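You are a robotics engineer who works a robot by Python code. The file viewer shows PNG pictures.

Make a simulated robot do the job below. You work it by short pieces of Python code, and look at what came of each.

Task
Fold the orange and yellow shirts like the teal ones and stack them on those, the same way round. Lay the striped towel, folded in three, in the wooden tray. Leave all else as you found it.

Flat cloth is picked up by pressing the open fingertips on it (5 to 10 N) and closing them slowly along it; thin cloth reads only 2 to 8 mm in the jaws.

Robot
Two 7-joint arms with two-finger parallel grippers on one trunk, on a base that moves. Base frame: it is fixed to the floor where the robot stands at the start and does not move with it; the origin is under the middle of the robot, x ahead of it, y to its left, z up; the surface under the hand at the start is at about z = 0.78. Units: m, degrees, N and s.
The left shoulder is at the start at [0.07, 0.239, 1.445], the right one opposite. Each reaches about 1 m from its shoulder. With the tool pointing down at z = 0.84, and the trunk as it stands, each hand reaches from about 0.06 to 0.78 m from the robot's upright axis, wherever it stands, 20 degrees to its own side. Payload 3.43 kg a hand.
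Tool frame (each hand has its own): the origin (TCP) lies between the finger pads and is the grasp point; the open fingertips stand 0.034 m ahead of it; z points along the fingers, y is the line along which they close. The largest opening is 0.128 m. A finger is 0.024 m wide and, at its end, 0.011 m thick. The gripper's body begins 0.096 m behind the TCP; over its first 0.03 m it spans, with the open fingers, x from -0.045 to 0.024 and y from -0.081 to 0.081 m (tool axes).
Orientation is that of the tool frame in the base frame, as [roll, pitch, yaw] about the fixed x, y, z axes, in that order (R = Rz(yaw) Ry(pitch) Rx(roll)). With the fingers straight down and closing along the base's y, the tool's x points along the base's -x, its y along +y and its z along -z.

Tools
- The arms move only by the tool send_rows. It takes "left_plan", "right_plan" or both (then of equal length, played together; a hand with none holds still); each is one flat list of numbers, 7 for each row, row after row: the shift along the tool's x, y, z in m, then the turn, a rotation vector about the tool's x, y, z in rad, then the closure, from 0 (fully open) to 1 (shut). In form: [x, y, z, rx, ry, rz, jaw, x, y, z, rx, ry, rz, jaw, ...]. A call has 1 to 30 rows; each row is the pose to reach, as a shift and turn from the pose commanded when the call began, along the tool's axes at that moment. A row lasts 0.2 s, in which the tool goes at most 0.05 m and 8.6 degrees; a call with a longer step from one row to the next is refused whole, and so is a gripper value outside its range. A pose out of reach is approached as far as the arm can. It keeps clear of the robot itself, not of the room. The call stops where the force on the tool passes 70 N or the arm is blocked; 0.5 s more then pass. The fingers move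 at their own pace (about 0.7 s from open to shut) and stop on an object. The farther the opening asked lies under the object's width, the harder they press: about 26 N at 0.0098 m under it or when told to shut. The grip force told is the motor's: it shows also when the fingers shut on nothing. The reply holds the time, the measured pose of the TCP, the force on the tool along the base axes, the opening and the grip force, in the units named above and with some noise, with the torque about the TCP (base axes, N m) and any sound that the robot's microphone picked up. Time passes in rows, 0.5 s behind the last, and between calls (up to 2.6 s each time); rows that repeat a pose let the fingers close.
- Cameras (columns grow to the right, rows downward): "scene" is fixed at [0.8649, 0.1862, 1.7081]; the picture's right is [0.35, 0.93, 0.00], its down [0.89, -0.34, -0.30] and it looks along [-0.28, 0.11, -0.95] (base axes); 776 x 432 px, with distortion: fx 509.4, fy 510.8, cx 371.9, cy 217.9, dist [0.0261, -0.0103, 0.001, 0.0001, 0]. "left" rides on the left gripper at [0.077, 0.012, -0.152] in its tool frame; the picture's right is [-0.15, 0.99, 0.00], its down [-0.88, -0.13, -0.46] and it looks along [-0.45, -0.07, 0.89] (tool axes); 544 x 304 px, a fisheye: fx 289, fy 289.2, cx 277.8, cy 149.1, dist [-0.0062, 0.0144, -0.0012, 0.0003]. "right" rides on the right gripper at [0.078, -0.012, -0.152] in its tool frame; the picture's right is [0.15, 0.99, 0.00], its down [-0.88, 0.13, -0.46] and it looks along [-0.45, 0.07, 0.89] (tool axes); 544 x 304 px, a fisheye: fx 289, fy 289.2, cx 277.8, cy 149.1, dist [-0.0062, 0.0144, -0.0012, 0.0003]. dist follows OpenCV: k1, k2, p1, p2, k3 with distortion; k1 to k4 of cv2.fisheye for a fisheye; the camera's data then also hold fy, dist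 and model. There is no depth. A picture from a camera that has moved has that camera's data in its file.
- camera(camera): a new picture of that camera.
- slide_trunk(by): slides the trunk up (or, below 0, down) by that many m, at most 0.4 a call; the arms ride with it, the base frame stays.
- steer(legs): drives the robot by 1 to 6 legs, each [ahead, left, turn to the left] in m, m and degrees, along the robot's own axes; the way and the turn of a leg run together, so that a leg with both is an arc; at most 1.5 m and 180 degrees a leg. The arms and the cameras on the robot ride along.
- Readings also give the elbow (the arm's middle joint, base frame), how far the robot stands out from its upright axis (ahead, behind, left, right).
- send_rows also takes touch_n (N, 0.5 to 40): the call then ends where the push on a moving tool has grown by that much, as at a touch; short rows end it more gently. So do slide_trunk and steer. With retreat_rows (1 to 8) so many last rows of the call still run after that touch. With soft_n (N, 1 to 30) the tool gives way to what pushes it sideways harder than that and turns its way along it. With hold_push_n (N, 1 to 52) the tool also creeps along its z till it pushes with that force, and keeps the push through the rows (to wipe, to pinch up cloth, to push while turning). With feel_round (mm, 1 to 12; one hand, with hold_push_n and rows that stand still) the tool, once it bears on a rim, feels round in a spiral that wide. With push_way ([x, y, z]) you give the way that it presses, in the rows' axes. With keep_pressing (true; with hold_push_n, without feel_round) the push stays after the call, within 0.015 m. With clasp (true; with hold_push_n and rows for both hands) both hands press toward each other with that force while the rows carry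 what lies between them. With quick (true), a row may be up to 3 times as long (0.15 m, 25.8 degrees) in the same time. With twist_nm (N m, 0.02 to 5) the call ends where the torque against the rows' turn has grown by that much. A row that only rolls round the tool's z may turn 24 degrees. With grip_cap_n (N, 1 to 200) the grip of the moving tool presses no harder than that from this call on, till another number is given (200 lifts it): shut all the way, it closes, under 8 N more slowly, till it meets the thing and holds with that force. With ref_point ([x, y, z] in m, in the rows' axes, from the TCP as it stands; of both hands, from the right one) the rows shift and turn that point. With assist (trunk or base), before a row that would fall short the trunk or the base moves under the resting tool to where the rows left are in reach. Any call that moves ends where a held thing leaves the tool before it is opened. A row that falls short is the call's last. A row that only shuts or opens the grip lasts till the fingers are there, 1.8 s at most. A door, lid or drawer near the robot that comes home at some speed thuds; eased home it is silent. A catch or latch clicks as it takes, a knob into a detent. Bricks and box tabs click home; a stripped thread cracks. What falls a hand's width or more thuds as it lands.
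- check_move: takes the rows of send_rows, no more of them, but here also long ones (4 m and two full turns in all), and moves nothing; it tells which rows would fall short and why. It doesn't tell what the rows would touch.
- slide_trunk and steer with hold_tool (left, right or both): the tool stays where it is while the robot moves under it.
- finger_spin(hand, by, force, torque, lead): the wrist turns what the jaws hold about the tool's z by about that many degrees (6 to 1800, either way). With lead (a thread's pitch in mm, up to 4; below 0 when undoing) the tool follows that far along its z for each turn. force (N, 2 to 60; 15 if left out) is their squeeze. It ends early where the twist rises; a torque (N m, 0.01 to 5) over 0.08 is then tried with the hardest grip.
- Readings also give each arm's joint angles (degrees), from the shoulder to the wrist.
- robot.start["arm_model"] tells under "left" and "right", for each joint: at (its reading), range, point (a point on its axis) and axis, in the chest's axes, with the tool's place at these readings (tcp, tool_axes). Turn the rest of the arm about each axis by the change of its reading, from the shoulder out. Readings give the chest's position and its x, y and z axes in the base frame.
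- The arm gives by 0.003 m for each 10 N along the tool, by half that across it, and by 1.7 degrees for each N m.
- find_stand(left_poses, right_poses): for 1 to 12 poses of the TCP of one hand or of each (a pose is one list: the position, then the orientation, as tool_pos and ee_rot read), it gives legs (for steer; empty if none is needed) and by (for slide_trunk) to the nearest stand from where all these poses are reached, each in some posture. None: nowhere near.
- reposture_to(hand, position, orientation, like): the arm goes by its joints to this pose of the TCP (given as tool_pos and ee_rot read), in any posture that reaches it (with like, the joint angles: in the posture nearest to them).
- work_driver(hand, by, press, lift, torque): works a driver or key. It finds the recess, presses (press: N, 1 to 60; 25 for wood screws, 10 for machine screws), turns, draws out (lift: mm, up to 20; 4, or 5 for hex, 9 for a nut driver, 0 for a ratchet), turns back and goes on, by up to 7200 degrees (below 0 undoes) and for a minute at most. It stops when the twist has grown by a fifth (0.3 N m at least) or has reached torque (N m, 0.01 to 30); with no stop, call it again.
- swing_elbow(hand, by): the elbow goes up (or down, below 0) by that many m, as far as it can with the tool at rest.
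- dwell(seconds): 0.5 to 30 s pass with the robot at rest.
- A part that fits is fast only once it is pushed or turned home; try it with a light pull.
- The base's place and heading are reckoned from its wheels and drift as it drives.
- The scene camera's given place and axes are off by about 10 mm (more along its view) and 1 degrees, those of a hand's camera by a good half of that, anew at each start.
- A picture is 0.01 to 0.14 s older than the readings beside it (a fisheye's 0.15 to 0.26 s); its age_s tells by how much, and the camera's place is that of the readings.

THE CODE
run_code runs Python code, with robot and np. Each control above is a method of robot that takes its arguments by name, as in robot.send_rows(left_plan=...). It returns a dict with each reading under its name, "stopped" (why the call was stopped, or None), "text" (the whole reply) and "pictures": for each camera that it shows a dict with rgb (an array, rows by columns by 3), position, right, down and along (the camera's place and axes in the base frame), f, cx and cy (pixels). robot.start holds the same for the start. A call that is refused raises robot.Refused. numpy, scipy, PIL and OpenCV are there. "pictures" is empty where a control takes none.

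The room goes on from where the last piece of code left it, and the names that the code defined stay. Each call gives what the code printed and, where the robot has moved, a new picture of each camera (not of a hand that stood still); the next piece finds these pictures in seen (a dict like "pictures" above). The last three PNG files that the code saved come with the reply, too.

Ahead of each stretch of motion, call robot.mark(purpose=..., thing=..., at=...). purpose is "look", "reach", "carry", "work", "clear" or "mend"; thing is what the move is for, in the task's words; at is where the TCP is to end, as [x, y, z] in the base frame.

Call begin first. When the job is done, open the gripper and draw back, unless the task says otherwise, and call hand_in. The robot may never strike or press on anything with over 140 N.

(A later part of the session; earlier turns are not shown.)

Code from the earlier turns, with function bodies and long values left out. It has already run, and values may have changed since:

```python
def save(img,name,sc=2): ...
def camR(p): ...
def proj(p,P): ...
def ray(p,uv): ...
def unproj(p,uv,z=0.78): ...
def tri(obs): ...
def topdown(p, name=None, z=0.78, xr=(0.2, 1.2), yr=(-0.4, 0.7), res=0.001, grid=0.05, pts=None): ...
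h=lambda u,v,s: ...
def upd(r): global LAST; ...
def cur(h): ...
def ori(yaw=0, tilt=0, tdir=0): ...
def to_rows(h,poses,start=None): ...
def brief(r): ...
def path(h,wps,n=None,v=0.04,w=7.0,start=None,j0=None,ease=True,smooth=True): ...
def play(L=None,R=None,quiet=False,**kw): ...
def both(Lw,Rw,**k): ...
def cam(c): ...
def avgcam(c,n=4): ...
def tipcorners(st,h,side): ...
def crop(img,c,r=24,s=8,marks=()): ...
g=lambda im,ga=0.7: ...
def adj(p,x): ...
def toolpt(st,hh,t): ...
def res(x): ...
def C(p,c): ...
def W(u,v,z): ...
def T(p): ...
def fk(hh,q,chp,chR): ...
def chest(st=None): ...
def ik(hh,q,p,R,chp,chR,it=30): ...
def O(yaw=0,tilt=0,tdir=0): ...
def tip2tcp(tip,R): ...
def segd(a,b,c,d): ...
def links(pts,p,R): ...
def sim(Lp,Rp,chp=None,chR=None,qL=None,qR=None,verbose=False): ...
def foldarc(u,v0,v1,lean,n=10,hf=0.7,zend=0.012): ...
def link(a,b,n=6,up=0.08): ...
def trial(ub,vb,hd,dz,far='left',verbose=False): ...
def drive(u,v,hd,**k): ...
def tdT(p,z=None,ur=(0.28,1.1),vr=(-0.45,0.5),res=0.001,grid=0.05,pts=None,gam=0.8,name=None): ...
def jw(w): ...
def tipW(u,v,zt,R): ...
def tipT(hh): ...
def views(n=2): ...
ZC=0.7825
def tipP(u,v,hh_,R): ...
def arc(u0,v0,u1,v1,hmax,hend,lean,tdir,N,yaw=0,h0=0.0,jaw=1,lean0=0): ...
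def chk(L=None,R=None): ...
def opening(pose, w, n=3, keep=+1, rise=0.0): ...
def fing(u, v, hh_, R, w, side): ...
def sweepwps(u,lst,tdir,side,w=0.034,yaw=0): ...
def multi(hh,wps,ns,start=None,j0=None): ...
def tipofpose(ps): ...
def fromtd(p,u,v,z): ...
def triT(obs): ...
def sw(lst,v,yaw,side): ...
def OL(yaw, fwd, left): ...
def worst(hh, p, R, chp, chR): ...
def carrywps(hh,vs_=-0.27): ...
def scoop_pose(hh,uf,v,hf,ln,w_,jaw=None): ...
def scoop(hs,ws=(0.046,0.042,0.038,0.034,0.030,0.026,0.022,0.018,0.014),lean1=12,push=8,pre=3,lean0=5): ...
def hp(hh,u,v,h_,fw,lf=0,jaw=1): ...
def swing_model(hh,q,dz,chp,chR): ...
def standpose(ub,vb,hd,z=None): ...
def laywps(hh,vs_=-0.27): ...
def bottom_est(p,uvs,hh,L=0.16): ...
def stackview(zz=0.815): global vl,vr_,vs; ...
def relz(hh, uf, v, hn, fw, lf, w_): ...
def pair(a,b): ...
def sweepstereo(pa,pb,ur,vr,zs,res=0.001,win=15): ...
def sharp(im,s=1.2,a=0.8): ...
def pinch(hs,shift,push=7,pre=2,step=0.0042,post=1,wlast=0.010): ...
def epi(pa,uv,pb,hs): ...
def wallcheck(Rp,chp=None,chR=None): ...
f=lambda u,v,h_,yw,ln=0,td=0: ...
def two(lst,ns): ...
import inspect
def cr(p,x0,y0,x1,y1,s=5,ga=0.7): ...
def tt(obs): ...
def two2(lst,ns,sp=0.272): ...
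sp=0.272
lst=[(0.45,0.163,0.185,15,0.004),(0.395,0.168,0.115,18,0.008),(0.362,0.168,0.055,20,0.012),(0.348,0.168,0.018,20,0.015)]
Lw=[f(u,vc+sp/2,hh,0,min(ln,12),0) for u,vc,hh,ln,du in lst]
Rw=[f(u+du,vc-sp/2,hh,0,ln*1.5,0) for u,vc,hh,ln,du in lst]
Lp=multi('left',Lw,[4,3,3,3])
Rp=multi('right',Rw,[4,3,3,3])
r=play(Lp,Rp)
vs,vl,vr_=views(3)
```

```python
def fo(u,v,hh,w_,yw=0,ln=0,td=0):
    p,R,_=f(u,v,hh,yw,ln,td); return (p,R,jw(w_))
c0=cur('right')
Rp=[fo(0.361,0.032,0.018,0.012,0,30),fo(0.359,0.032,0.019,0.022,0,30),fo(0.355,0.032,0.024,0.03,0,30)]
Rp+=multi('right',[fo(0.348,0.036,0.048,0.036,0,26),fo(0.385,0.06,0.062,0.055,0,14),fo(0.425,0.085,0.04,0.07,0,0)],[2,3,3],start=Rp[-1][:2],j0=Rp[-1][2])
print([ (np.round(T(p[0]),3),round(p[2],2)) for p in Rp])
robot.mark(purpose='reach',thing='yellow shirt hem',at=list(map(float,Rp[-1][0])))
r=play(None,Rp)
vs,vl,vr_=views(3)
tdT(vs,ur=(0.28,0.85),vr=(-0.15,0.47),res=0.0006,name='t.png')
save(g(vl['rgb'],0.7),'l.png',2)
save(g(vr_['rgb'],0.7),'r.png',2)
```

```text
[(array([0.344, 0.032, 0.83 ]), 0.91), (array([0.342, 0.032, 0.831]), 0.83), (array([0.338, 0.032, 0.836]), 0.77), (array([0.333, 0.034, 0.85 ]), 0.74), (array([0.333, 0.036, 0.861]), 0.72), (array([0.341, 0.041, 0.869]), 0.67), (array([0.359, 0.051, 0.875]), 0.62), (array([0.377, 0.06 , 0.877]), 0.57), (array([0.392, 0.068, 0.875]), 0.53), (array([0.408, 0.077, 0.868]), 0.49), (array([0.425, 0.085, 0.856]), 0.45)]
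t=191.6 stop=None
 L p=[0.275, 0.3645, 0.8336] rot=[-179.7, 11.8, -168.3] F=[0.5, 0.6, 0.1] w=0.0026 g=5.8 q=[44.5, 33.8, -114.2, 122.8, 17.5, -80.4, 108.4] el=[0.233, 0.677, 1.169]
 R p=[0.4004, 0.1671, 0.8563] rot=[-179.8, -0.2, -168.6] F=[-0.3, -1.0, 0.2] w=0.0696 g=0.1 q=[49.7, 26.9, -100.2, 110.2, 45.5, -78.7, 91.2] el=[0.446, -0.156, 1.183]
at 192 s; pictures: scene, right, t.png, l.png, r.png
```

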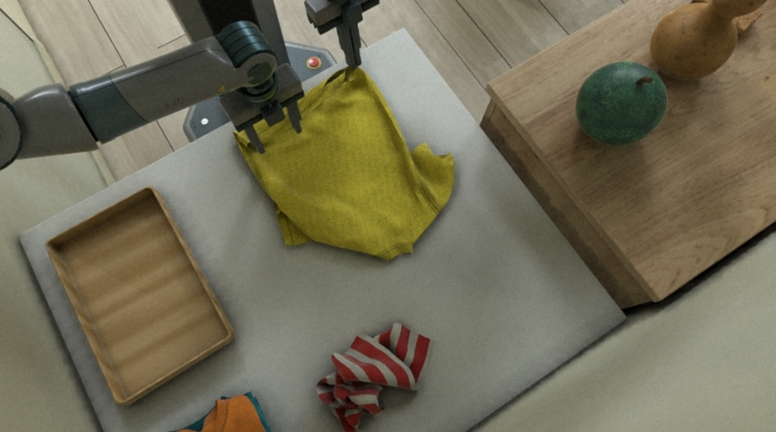

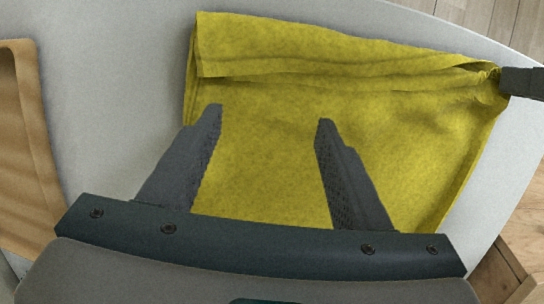

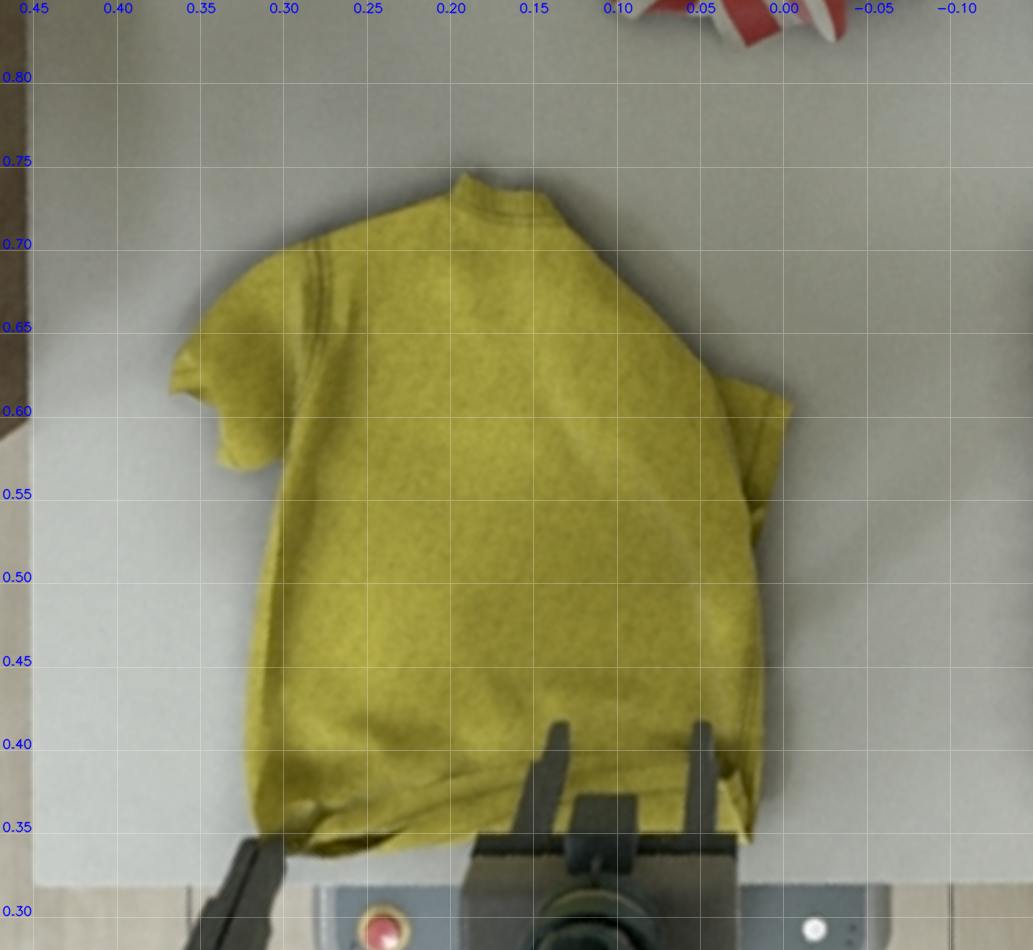

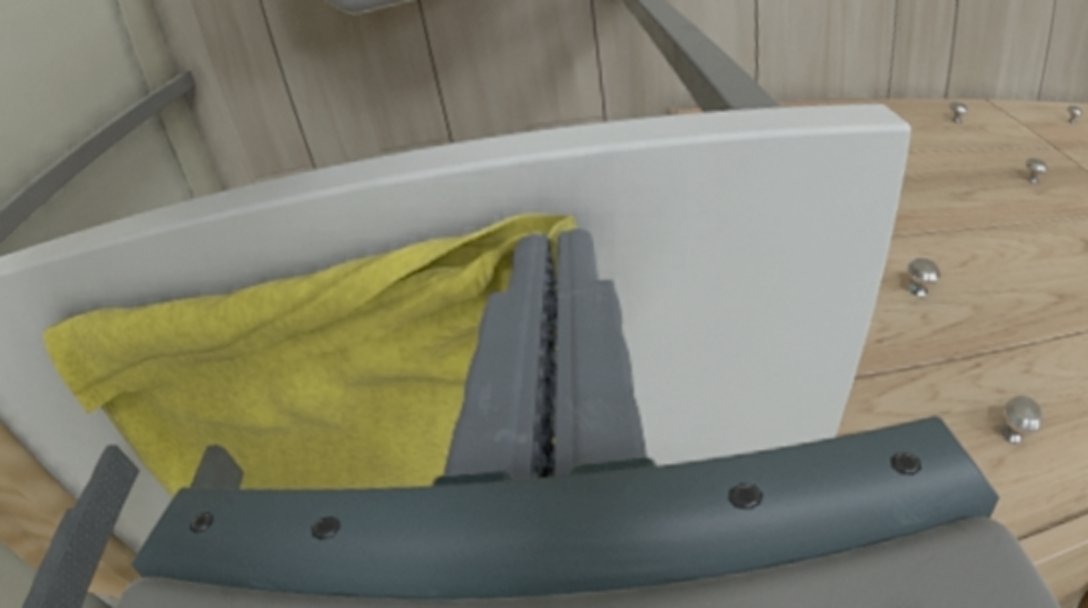

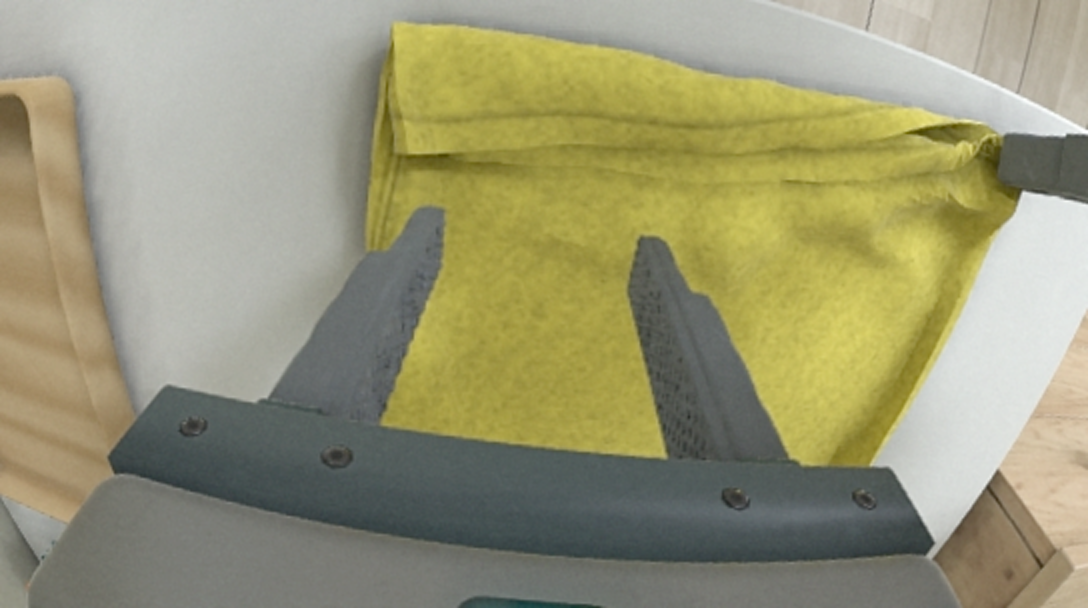

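```python
wp=[fo(0.422,0.085,0.006,0.07),fo(0.405,0.085,0.002,0.07),fo(0.375,0.085,0.003,0.07),fo(0.345,0.085,0.009,0.07),fo(0.315,0.085,0.009,0.07),fo(0.292,0.085,0.009,0.07),fo(0.285,0.085,0.03,0.07)]
Rp=multi('right',wp,[3,2,2,2,2,2,2])
print([ (np.round(T(p[0])-[0,0,ZC+0.034],3)) for p in Rp])
robot.mark(purpose='work',thing='yellow shirt hem',at=list(map(float,Rp[-1][0])))
r=play(None,Rp)
vs,vl,vr_=views(3)
tdT(vs,ur=(0.25,0.85),vr=(-0.15,0.47),res=0.0006,name='t.png')
save(g(vl['rgb'],0.7),'l.png',2)
save(g(vr_['rgb'],0.7),'r.png',2)
```

```text
[array([0.425, 0.085, 0.024]), array([0.424, 0.085, 0.012]), array([0.422, 0.085, 0.006]), array([0.416, 0.085, 0.003]), array([0.405, 0.085, 0.002]), array([0.391, 0.085, 0.002]), array([0.375, 0.085, 0.003]), array([0.36 , 0.085, 0.006]), array([0.345, 0.085, 0.009]), array([0.33 , 0.085, 0.009]), array([0.315, 0.085, 0.009]), array([0.302, 0.085, 0.009]), array([0.292, 0.085, 0.009]), array([0.287, 0.085, 0.016]), array([0.285, 0.085, 0.03 ])]
t=195.1 stop=None
 L p=[0.2749, 0.3645, 0.8336] rot=[-179.7, 11.8, -168.4] F=[0.8, 0.2, -0.1] w=0.0026 g=5.3 q=[44.6, 33.8, -114.2, 122.9, 17.7, -80.4, 108.3] el=[0.233, 0.677, 1.169]
 R p=[0.2637, 0.1386, 0.8463] rot=[179.8, 0.1, -168.8] F=[0.0, -0.2, -0.2] w=0.0696 g=0.2 q=[39.2, 27.5, -106.2, 123.0, 30.3, -86.3, 104.6] el=[0.392, -0.171, 1.132]
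at 195 s; pictures: scene, right, t.png, l.png, r.png
```

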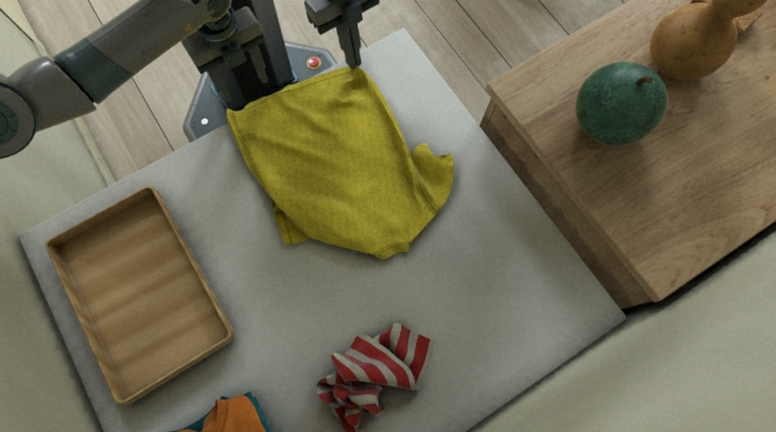

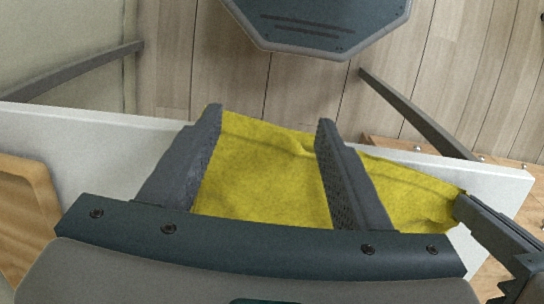

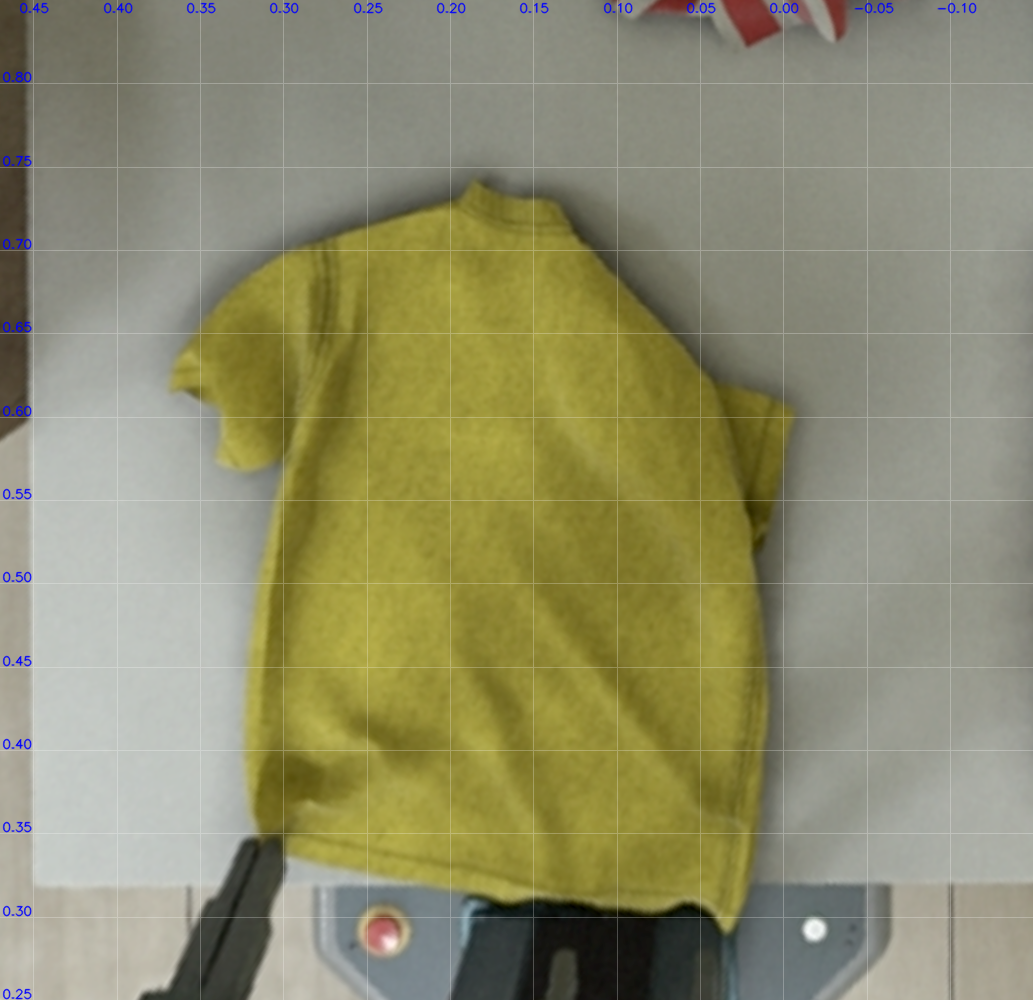

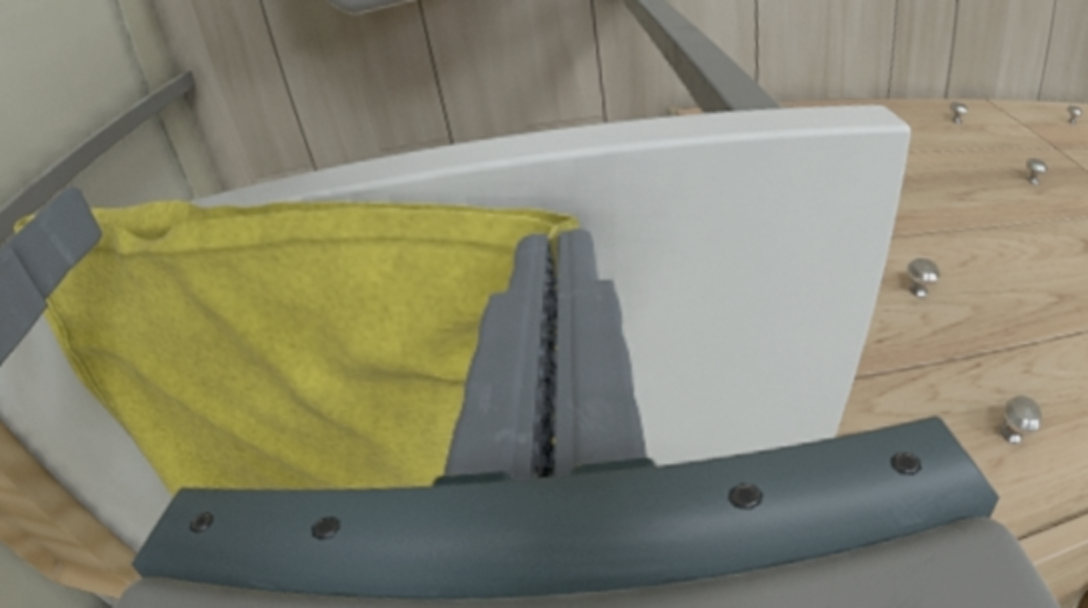

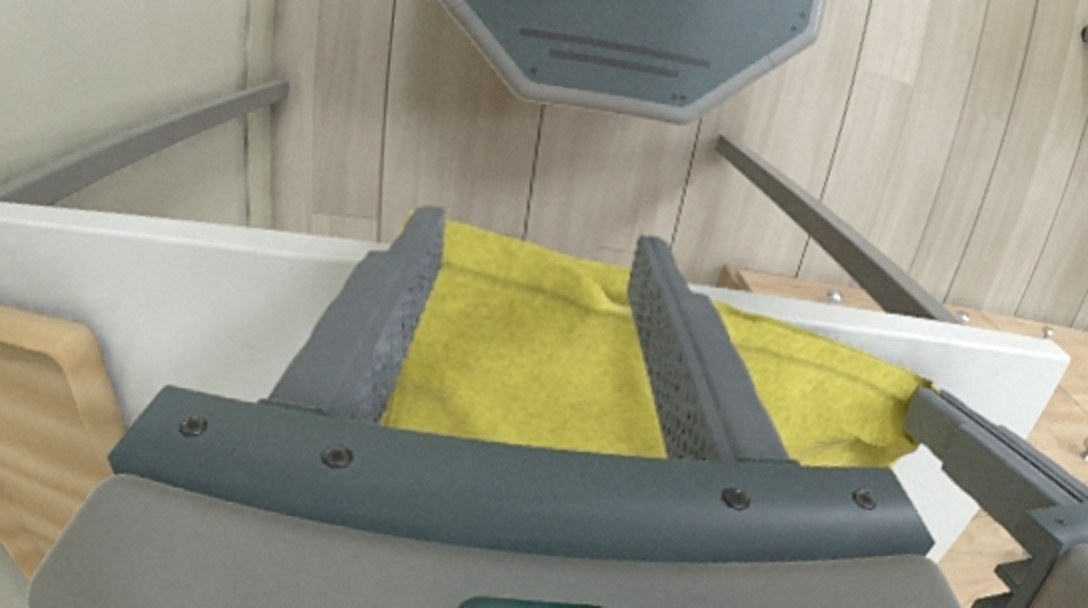

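```python
Lp=[fo(0.347,0.304,0.013,0.012,0,12),fo(0.347,0.304,0.011,0.022,0,12),fo(0.347,0.304,0.013,0.03,0,12)]
Lp+=multi('left',[fo(0.35,0.305,0.045,0.034,0,10),fo(0.47,0.32,0.09,0.034,0,4),fo(0.625,0.338,0.075,0.034,0,0)],[2,5,6],start=Lp[-1][:2],j0=Lp[-1][2])
Rp=multi('right',[fo(0.33,0.07,0.075,0.06,15),fo(0.46,0.035,0.095,0.045,55),fo(0.585,0.010,0.07,0.03,90)],[4,6,6])
print(len(Lp),len(Rp)); chk(Lp,Rp); print(wallcheck(Rp))
```

```text
16 16
every row is in reach
[-0.257 -0.26  -0.264 -0.268 -0.273 -0.278 -0.283 -0.288 -0.29  -0.291
 -0.291 -0.289 -0.286 -0.281 -0.276 -0.269]
at 195 s; pictures: scene
```

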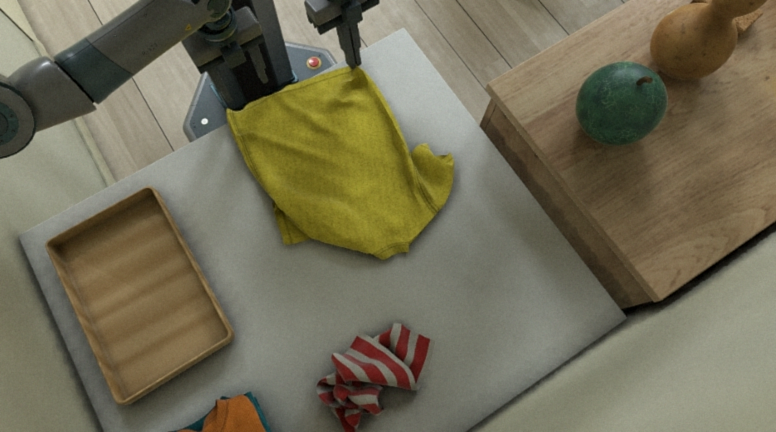

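```python
robot.mark(purpose='reach',thing='yellow shirt sleeves',at=list(map(float,Rp[-1][0])))
r=play(Lp,Rp)
vs,vl,vr_=views(3)
tdT(vs,ur=(0.25,0.85),vr=(-0.15,0.47),res=0.0006,name='t.png')
tdT(vl,z=0.785,ur=(0.5,0.72),vr=(0.22,0.44),res=0.00025,grid=0.02,name='l.png')
tdT(vr_,z=0.785,ur=(0.48,0.74),vr=(-0.08,0.18),res=0.0003,grid=0.02,name='r.png')
```

```text
t=198.9 stop=None
 L p=[0.5474, 0.4529, 0.8928] rot=[-179.8, 0.1, -169.1] F=[0.3, -0.1, -0.2] w=0.0337 g=0.0 q=[66.4, 30.5, -102.8, 87.2, 68.7, -65.0, 63.6] el=[0.334, 0.673, 1.283]
 R p=[0.5717, 0.1245, 0.8861] rot=[179.7, 0.1, -78.5] F=[0.1, 0.2, 0.6] w=0.0297 g=0.0 q=[72.8, 28.2, -116.4, 93.4, 69.7, -57.7, -15.5] el=[0.517, -0.153, 1.314]
at 199 s; pictures: scene, right, left, t.png, l.png, r.png
```

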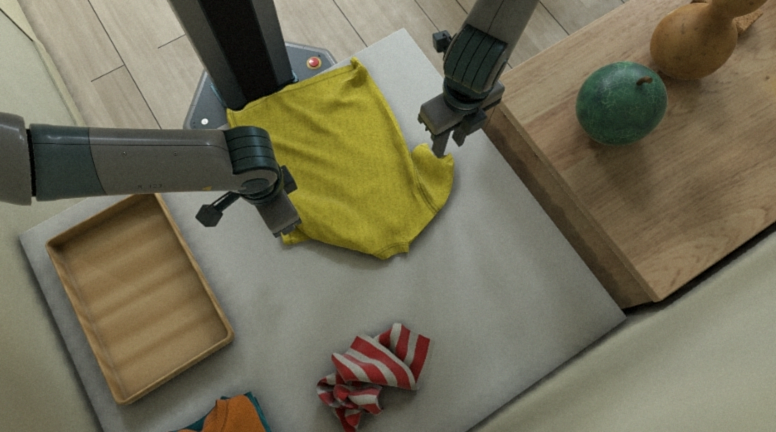

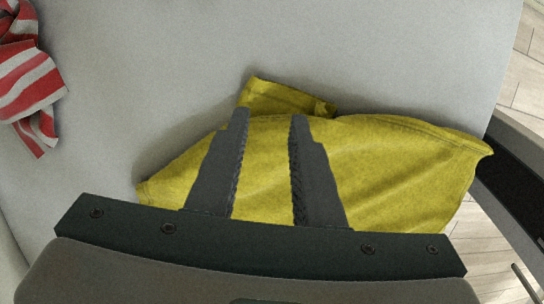

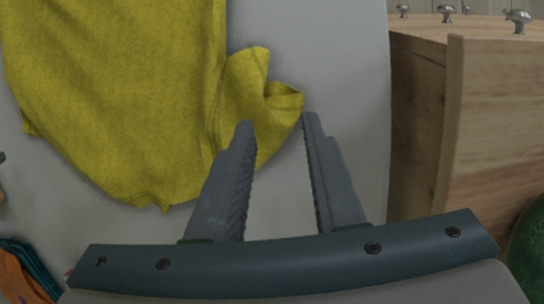

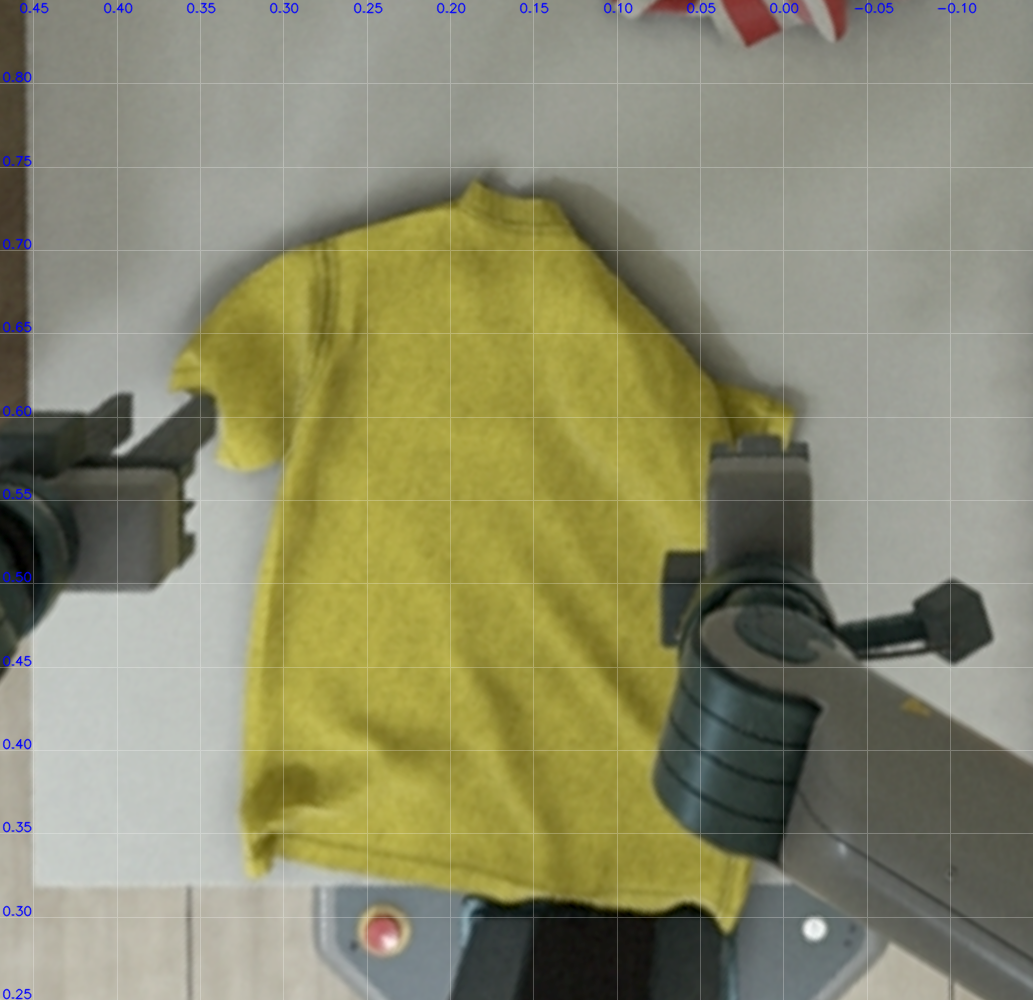

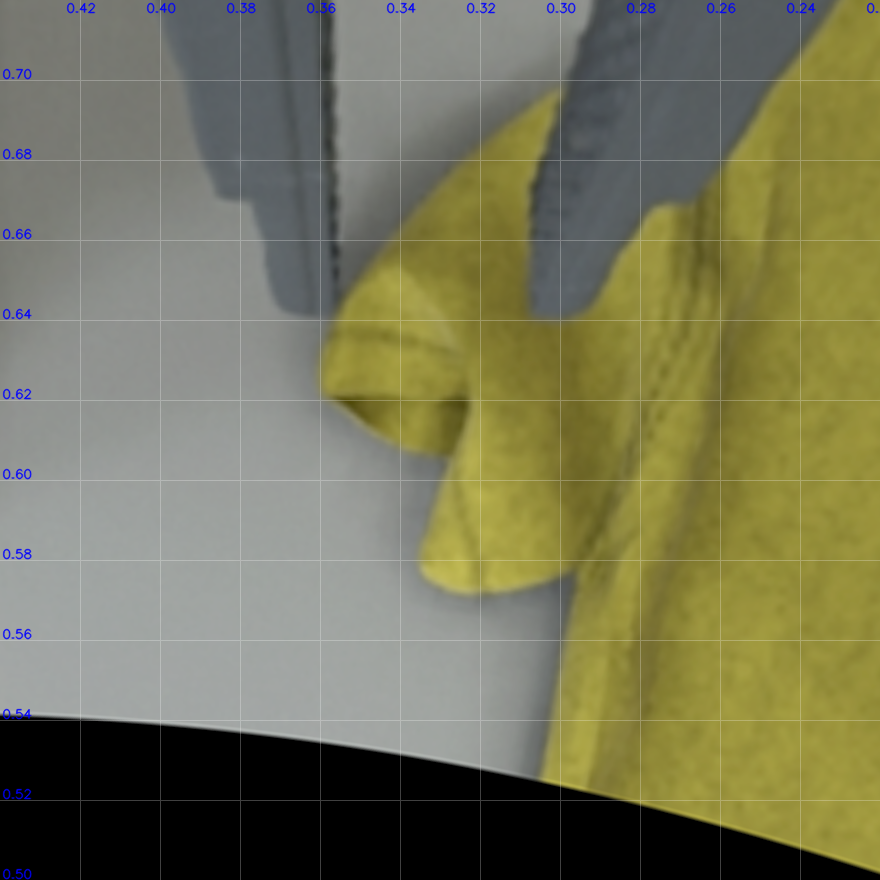

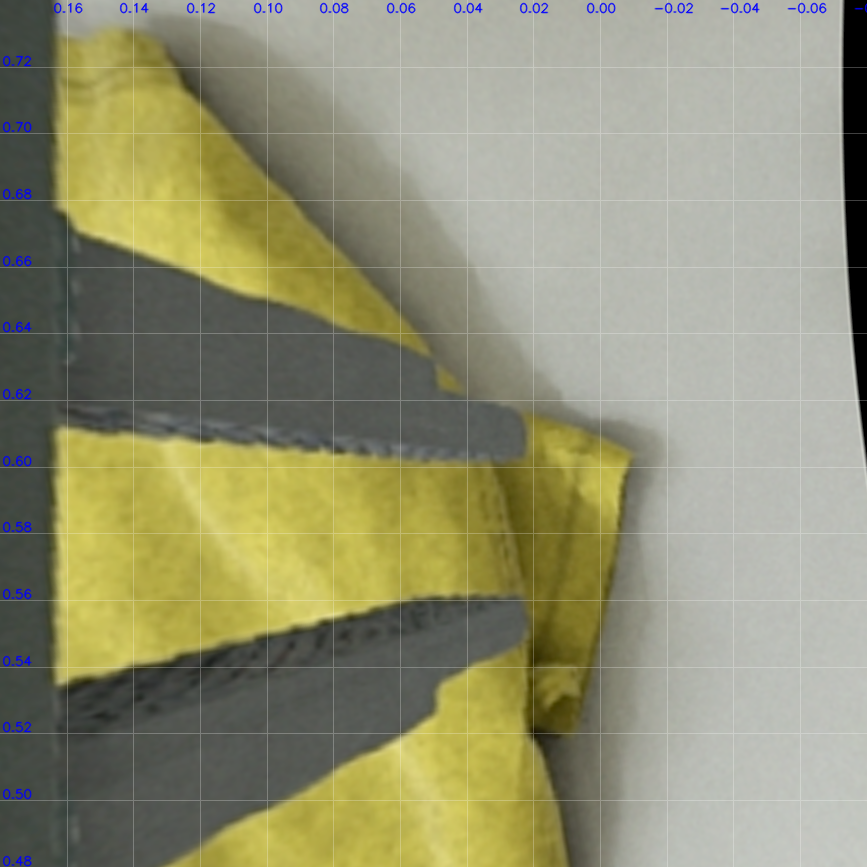

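```python
import dis
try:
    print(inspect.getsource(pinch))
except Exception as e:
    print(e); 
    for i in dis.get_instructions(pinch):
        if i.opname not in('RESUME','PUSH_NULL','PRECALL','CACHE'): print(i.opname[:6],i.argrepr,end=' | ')
```

```text
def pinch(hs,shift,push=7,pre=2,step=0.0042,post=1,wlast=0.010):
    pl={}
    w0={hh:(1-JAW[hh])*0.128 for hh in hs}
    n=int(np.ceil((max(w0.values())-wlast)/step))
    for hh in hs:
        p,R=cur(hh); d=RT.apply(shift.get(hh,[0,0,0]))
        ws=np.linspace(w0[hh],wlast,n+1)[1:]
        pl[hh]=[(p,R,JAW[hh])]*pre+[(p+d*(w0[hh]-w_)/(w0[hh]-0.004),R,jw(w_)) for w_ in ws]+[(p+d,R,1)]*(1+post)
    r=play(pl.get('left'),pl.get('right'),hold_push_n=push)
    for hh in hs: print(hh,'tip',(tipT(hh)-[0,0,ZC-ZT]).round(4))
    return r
at 199 s; pictures: none, as the robot has not moved
```

```python
Lp=multi('left',[fo(0.636,0.337,0.025,0.036),fo(0.636,0.337,0.0005,0.036)],[2,3])
Rp=multi('right',[fo(0.583,0.008,0.022,0.03,90),fo(0.583,0.008,0.0005,0.03,90)],[2,3])
robot.mark(purpose='reach',thing='yellow shirt sleeves',at=list(map(float,Rp[-1][0])))
r=play(Lp,Rp)
r=pinch(['left','right'],{'left':[0,-0.005,0],'right':[0.004,0,0]},push=7)
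vs,vl,vr_=views(2)
save(g(np.vstack([vl['rgb'],vr_['rgb']]),0.7),'l.png',2)
```

```text
t=200.3 stop=None
 L p=[0.5572, 0.4552, 0.8177] rot=[179.4, 0.1, -168.6] F=[0.1, 0.5, 1.8] w=0.0356 g=0.0 q=[60.3, 25.3, -102.9, 73.8, 67.6, -59.7, 58.2] el=[0.336, 0.637, 1.238]
 R p=[0.5698, 0.1223, 0.8175] rot=[-179.9, -0.2, -78.6] F=[0.7, -0.1, 1.8] w=0.0297 g=0.1 q=[66.8, 24.9, -118.0, 84.2, 67.5, -52.4, -17.5] el=[0.506, -0.132, 1.271]
t=213.1 stop=None
 L p=[0.5589, 0.4506, 0.8169] rot=[179.8, 0.0, -168.5] F=[-0.5, 2.2, 7.2] w=0.0043 g=7.7 q=[60.0, 24.7, -102.3, 72.9, 67.9, -59.7, 57.6] el=[0.337, 0.633, 1.236]
 R p=[0.574, 0.1234, 0.8164] rot=[180.0, -0.2, -79.0] F=[-1.3, -1.1, 7.1] w=0.0036 g=26.5 q=[66.5, 24.5, -117.4, 82.8, 68.3, -52.6, -18.6] el=[0.506, -0.129, 1.269]
left tip [6.364e-01 3.325e-01 4.000e-04]
right tip [ 5.871e-01  8.400e-03 -1.000e-04]
at 213 s; pictures: scene, right, left, l.png
```

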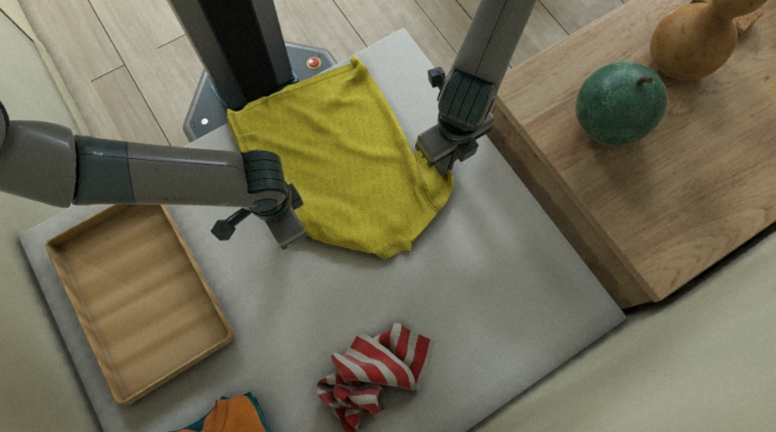

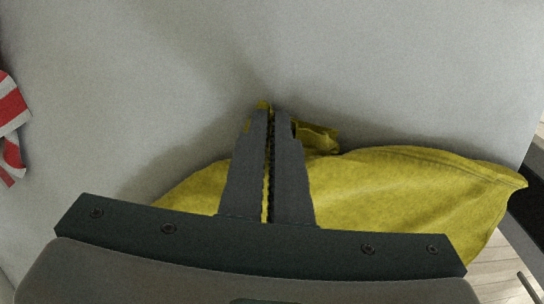

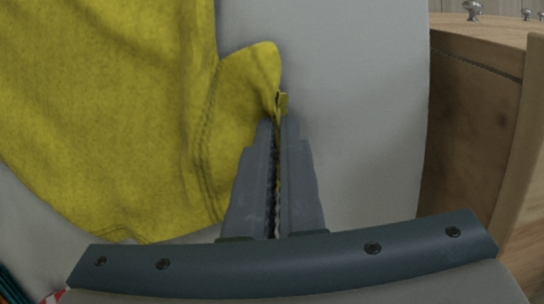

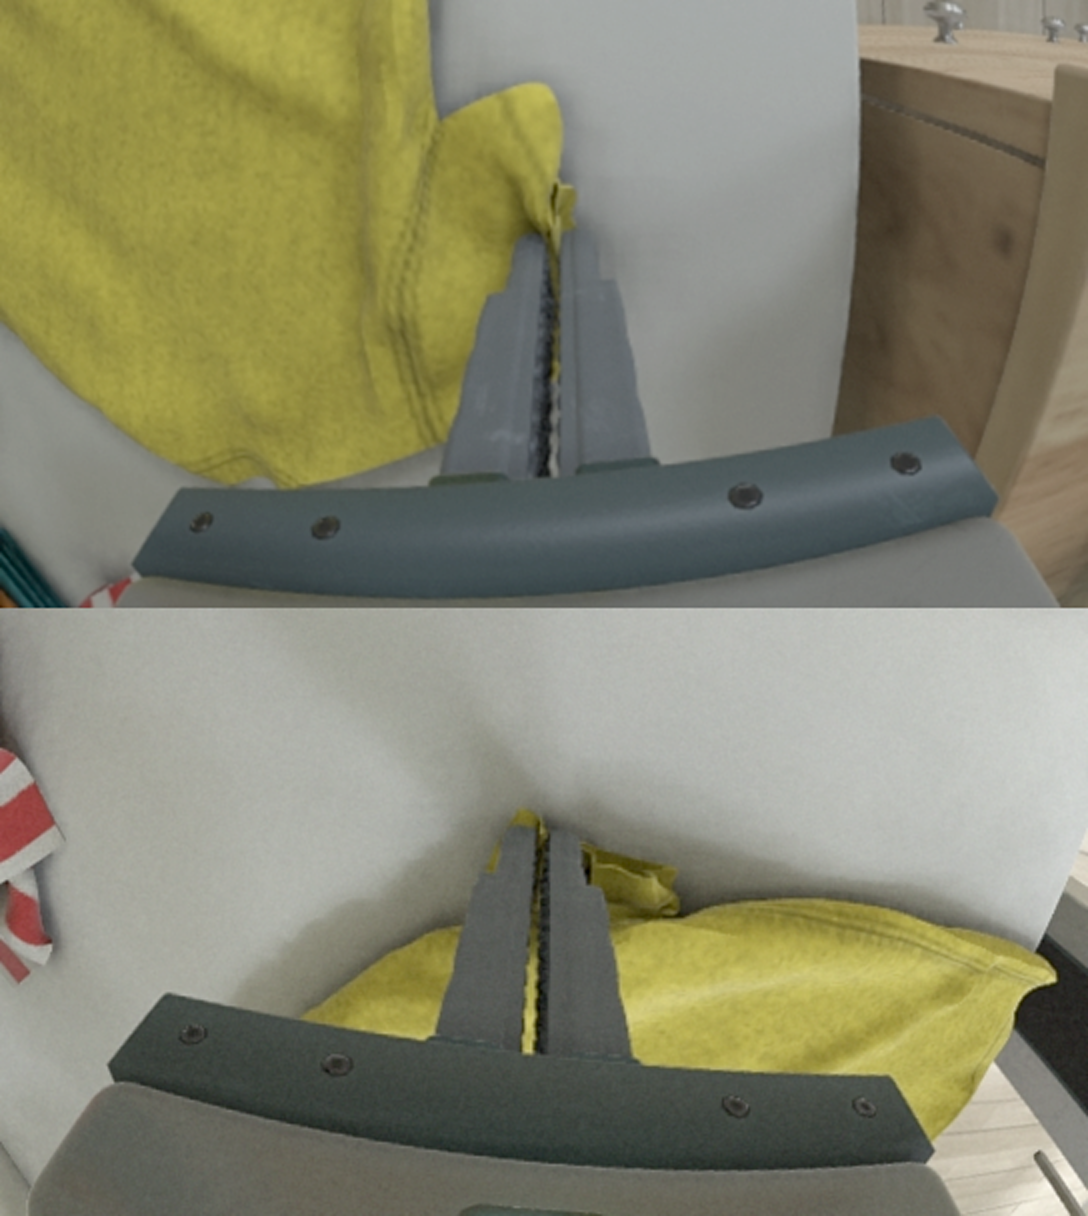

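```python
Lp=multi('left',[f(0.638,0.342,0.018,-12),f(0.645,0.358,0.028,-32),f(0.655,0.370,0.025,-48)],[3,4,4])
Rp=multi('right',[f(0.595,-0.008,0.014,88),f(0.625,-0.04,0.025,82),f(0.662,-0.06,0.025,77)],[3,4,4])
print(wallcheck(Rp).min())
robot.mark(purpose='work',thing='yellow shirt sleeves',at=list(map(float,Rp[-1][0])))
r=play(Lp,Rp)
vs,vl,vr_=views(3)
tdT(vs,ur=(0.25,0.85),vr=(-0.15,0.47),res=0.0006,name='t.png')
save(g(np.vstack([vl['rgb'],vr_['rgb']]),0.7),'l.png',2)
```

```text
-0.268
t=215.9 stop=None
 L p=[0.5696, 0.4908, 0.8394] rot=[-180.0, -0.1, 143.5] F=[0.7, -0.8, -0.7] w=0.0040 g=7.2 q=[64.7, 27.8, -106.6, 73.6, 73.5, -57.4, 6.3] el=[0.339, 0.656, 1.267]
 R p=[0.6611, 0.0708, 0.839] rot=[-179.7, -0.1, -91.5] F=[-0.5, -0.4, 0.3] w=0.0033 g=25.5 q=[67.7, 28.1, -112.4, 72.2, 77.9, -53.3, -25.0] el=[0.506, -0.153, 1.284]
at 216 s; pictures: scene, right, left, t.png, l.png
```

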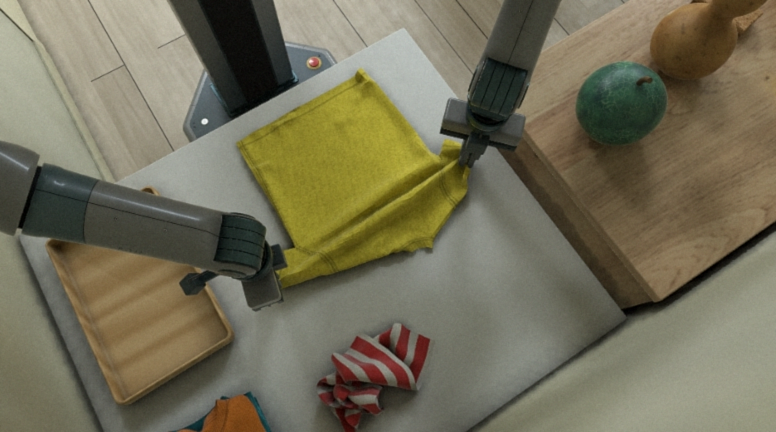

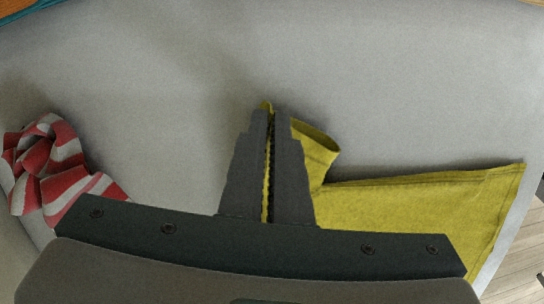

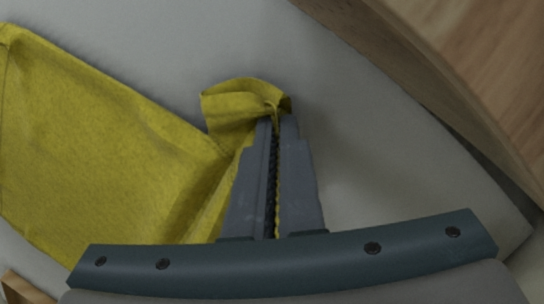

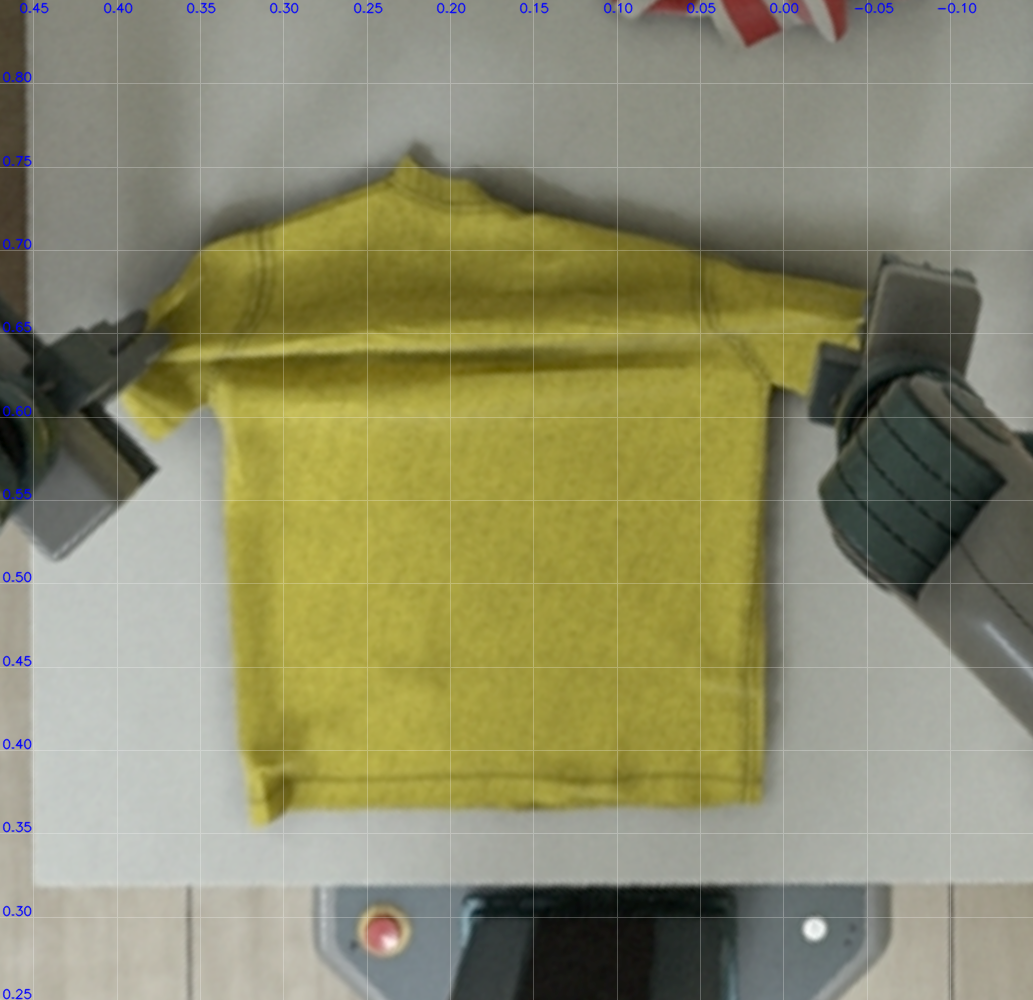

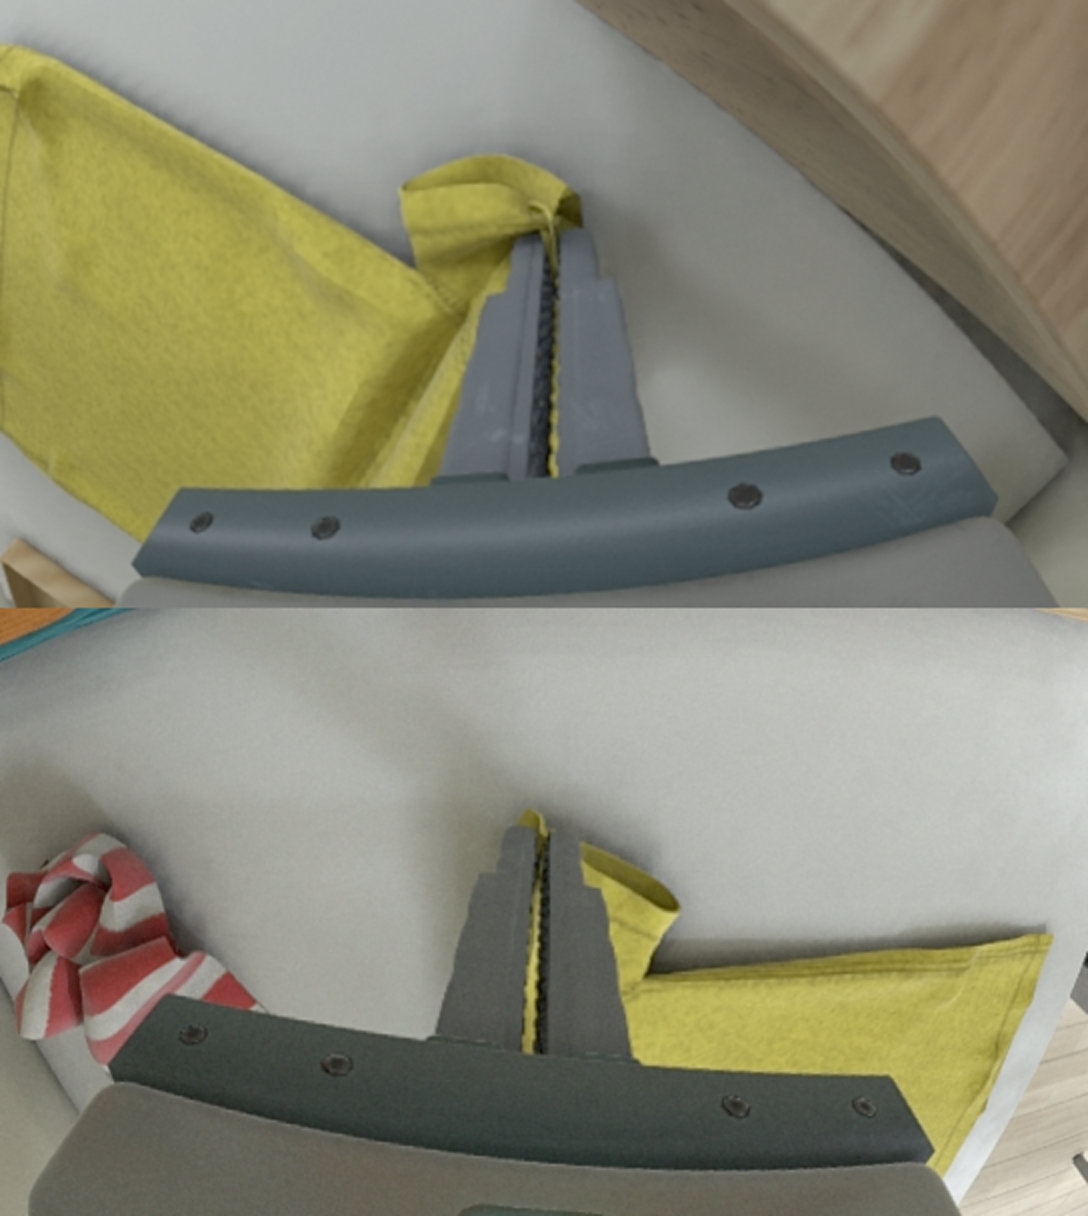

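```python
Lp=multi('left',[f(0.662,0.364,0.075,-50),f(0.69,0.356,0.115,-52),f(0.725,0.35,0.125,-52)],[3,3,3])
Rp=multi('right',[f(0.668,-0.065,0.075,77),f(0.696,-0.072,0.115,77),f(0.731,-0.078,0.125,77)],[3,3,3])
print(wallcheck(Rp).min())
robot.mark(purpose='mend',thing='yellow shirt shoulders',at=list(map(float,Rp[-1][0])))
r=play(Lp,Rp)
vs,vl,vr_=views(3)
save(g(vs['rgb'][60:340,200:560],0.7),'t.png',4)
save(g(np.vstack([vl['rgb'],vr_['rgb']]),0.7),'l.png',2)
```

```text
-0.281
t=218.3 stop=None
 L p=[0.6415, 0.4847, 0.941] rot=[179.9, -0.1, 139.0] F=[0.2, 0.0, -0.9] w=0.0040 g=7.5 q=[73.3, 25.1, -103.3, 70.2, 81.4, -65.9, -3.4] el=[0.373, 0.643, 1.322]
 R p=[0.7329, 0.0659, 0.9416] rot=[179.9, 0.1, -91.9] F=[-0.1, -0.2, 1.0] w=0.0033 g=25.7 q=[76.6, 28.8, -109.8, 68.6, 87.9, -61.2, -34.5] el=[0.525, -0.154, 1.344]
at 218 s; pictures: scene, right, left, t.png, l.png
```

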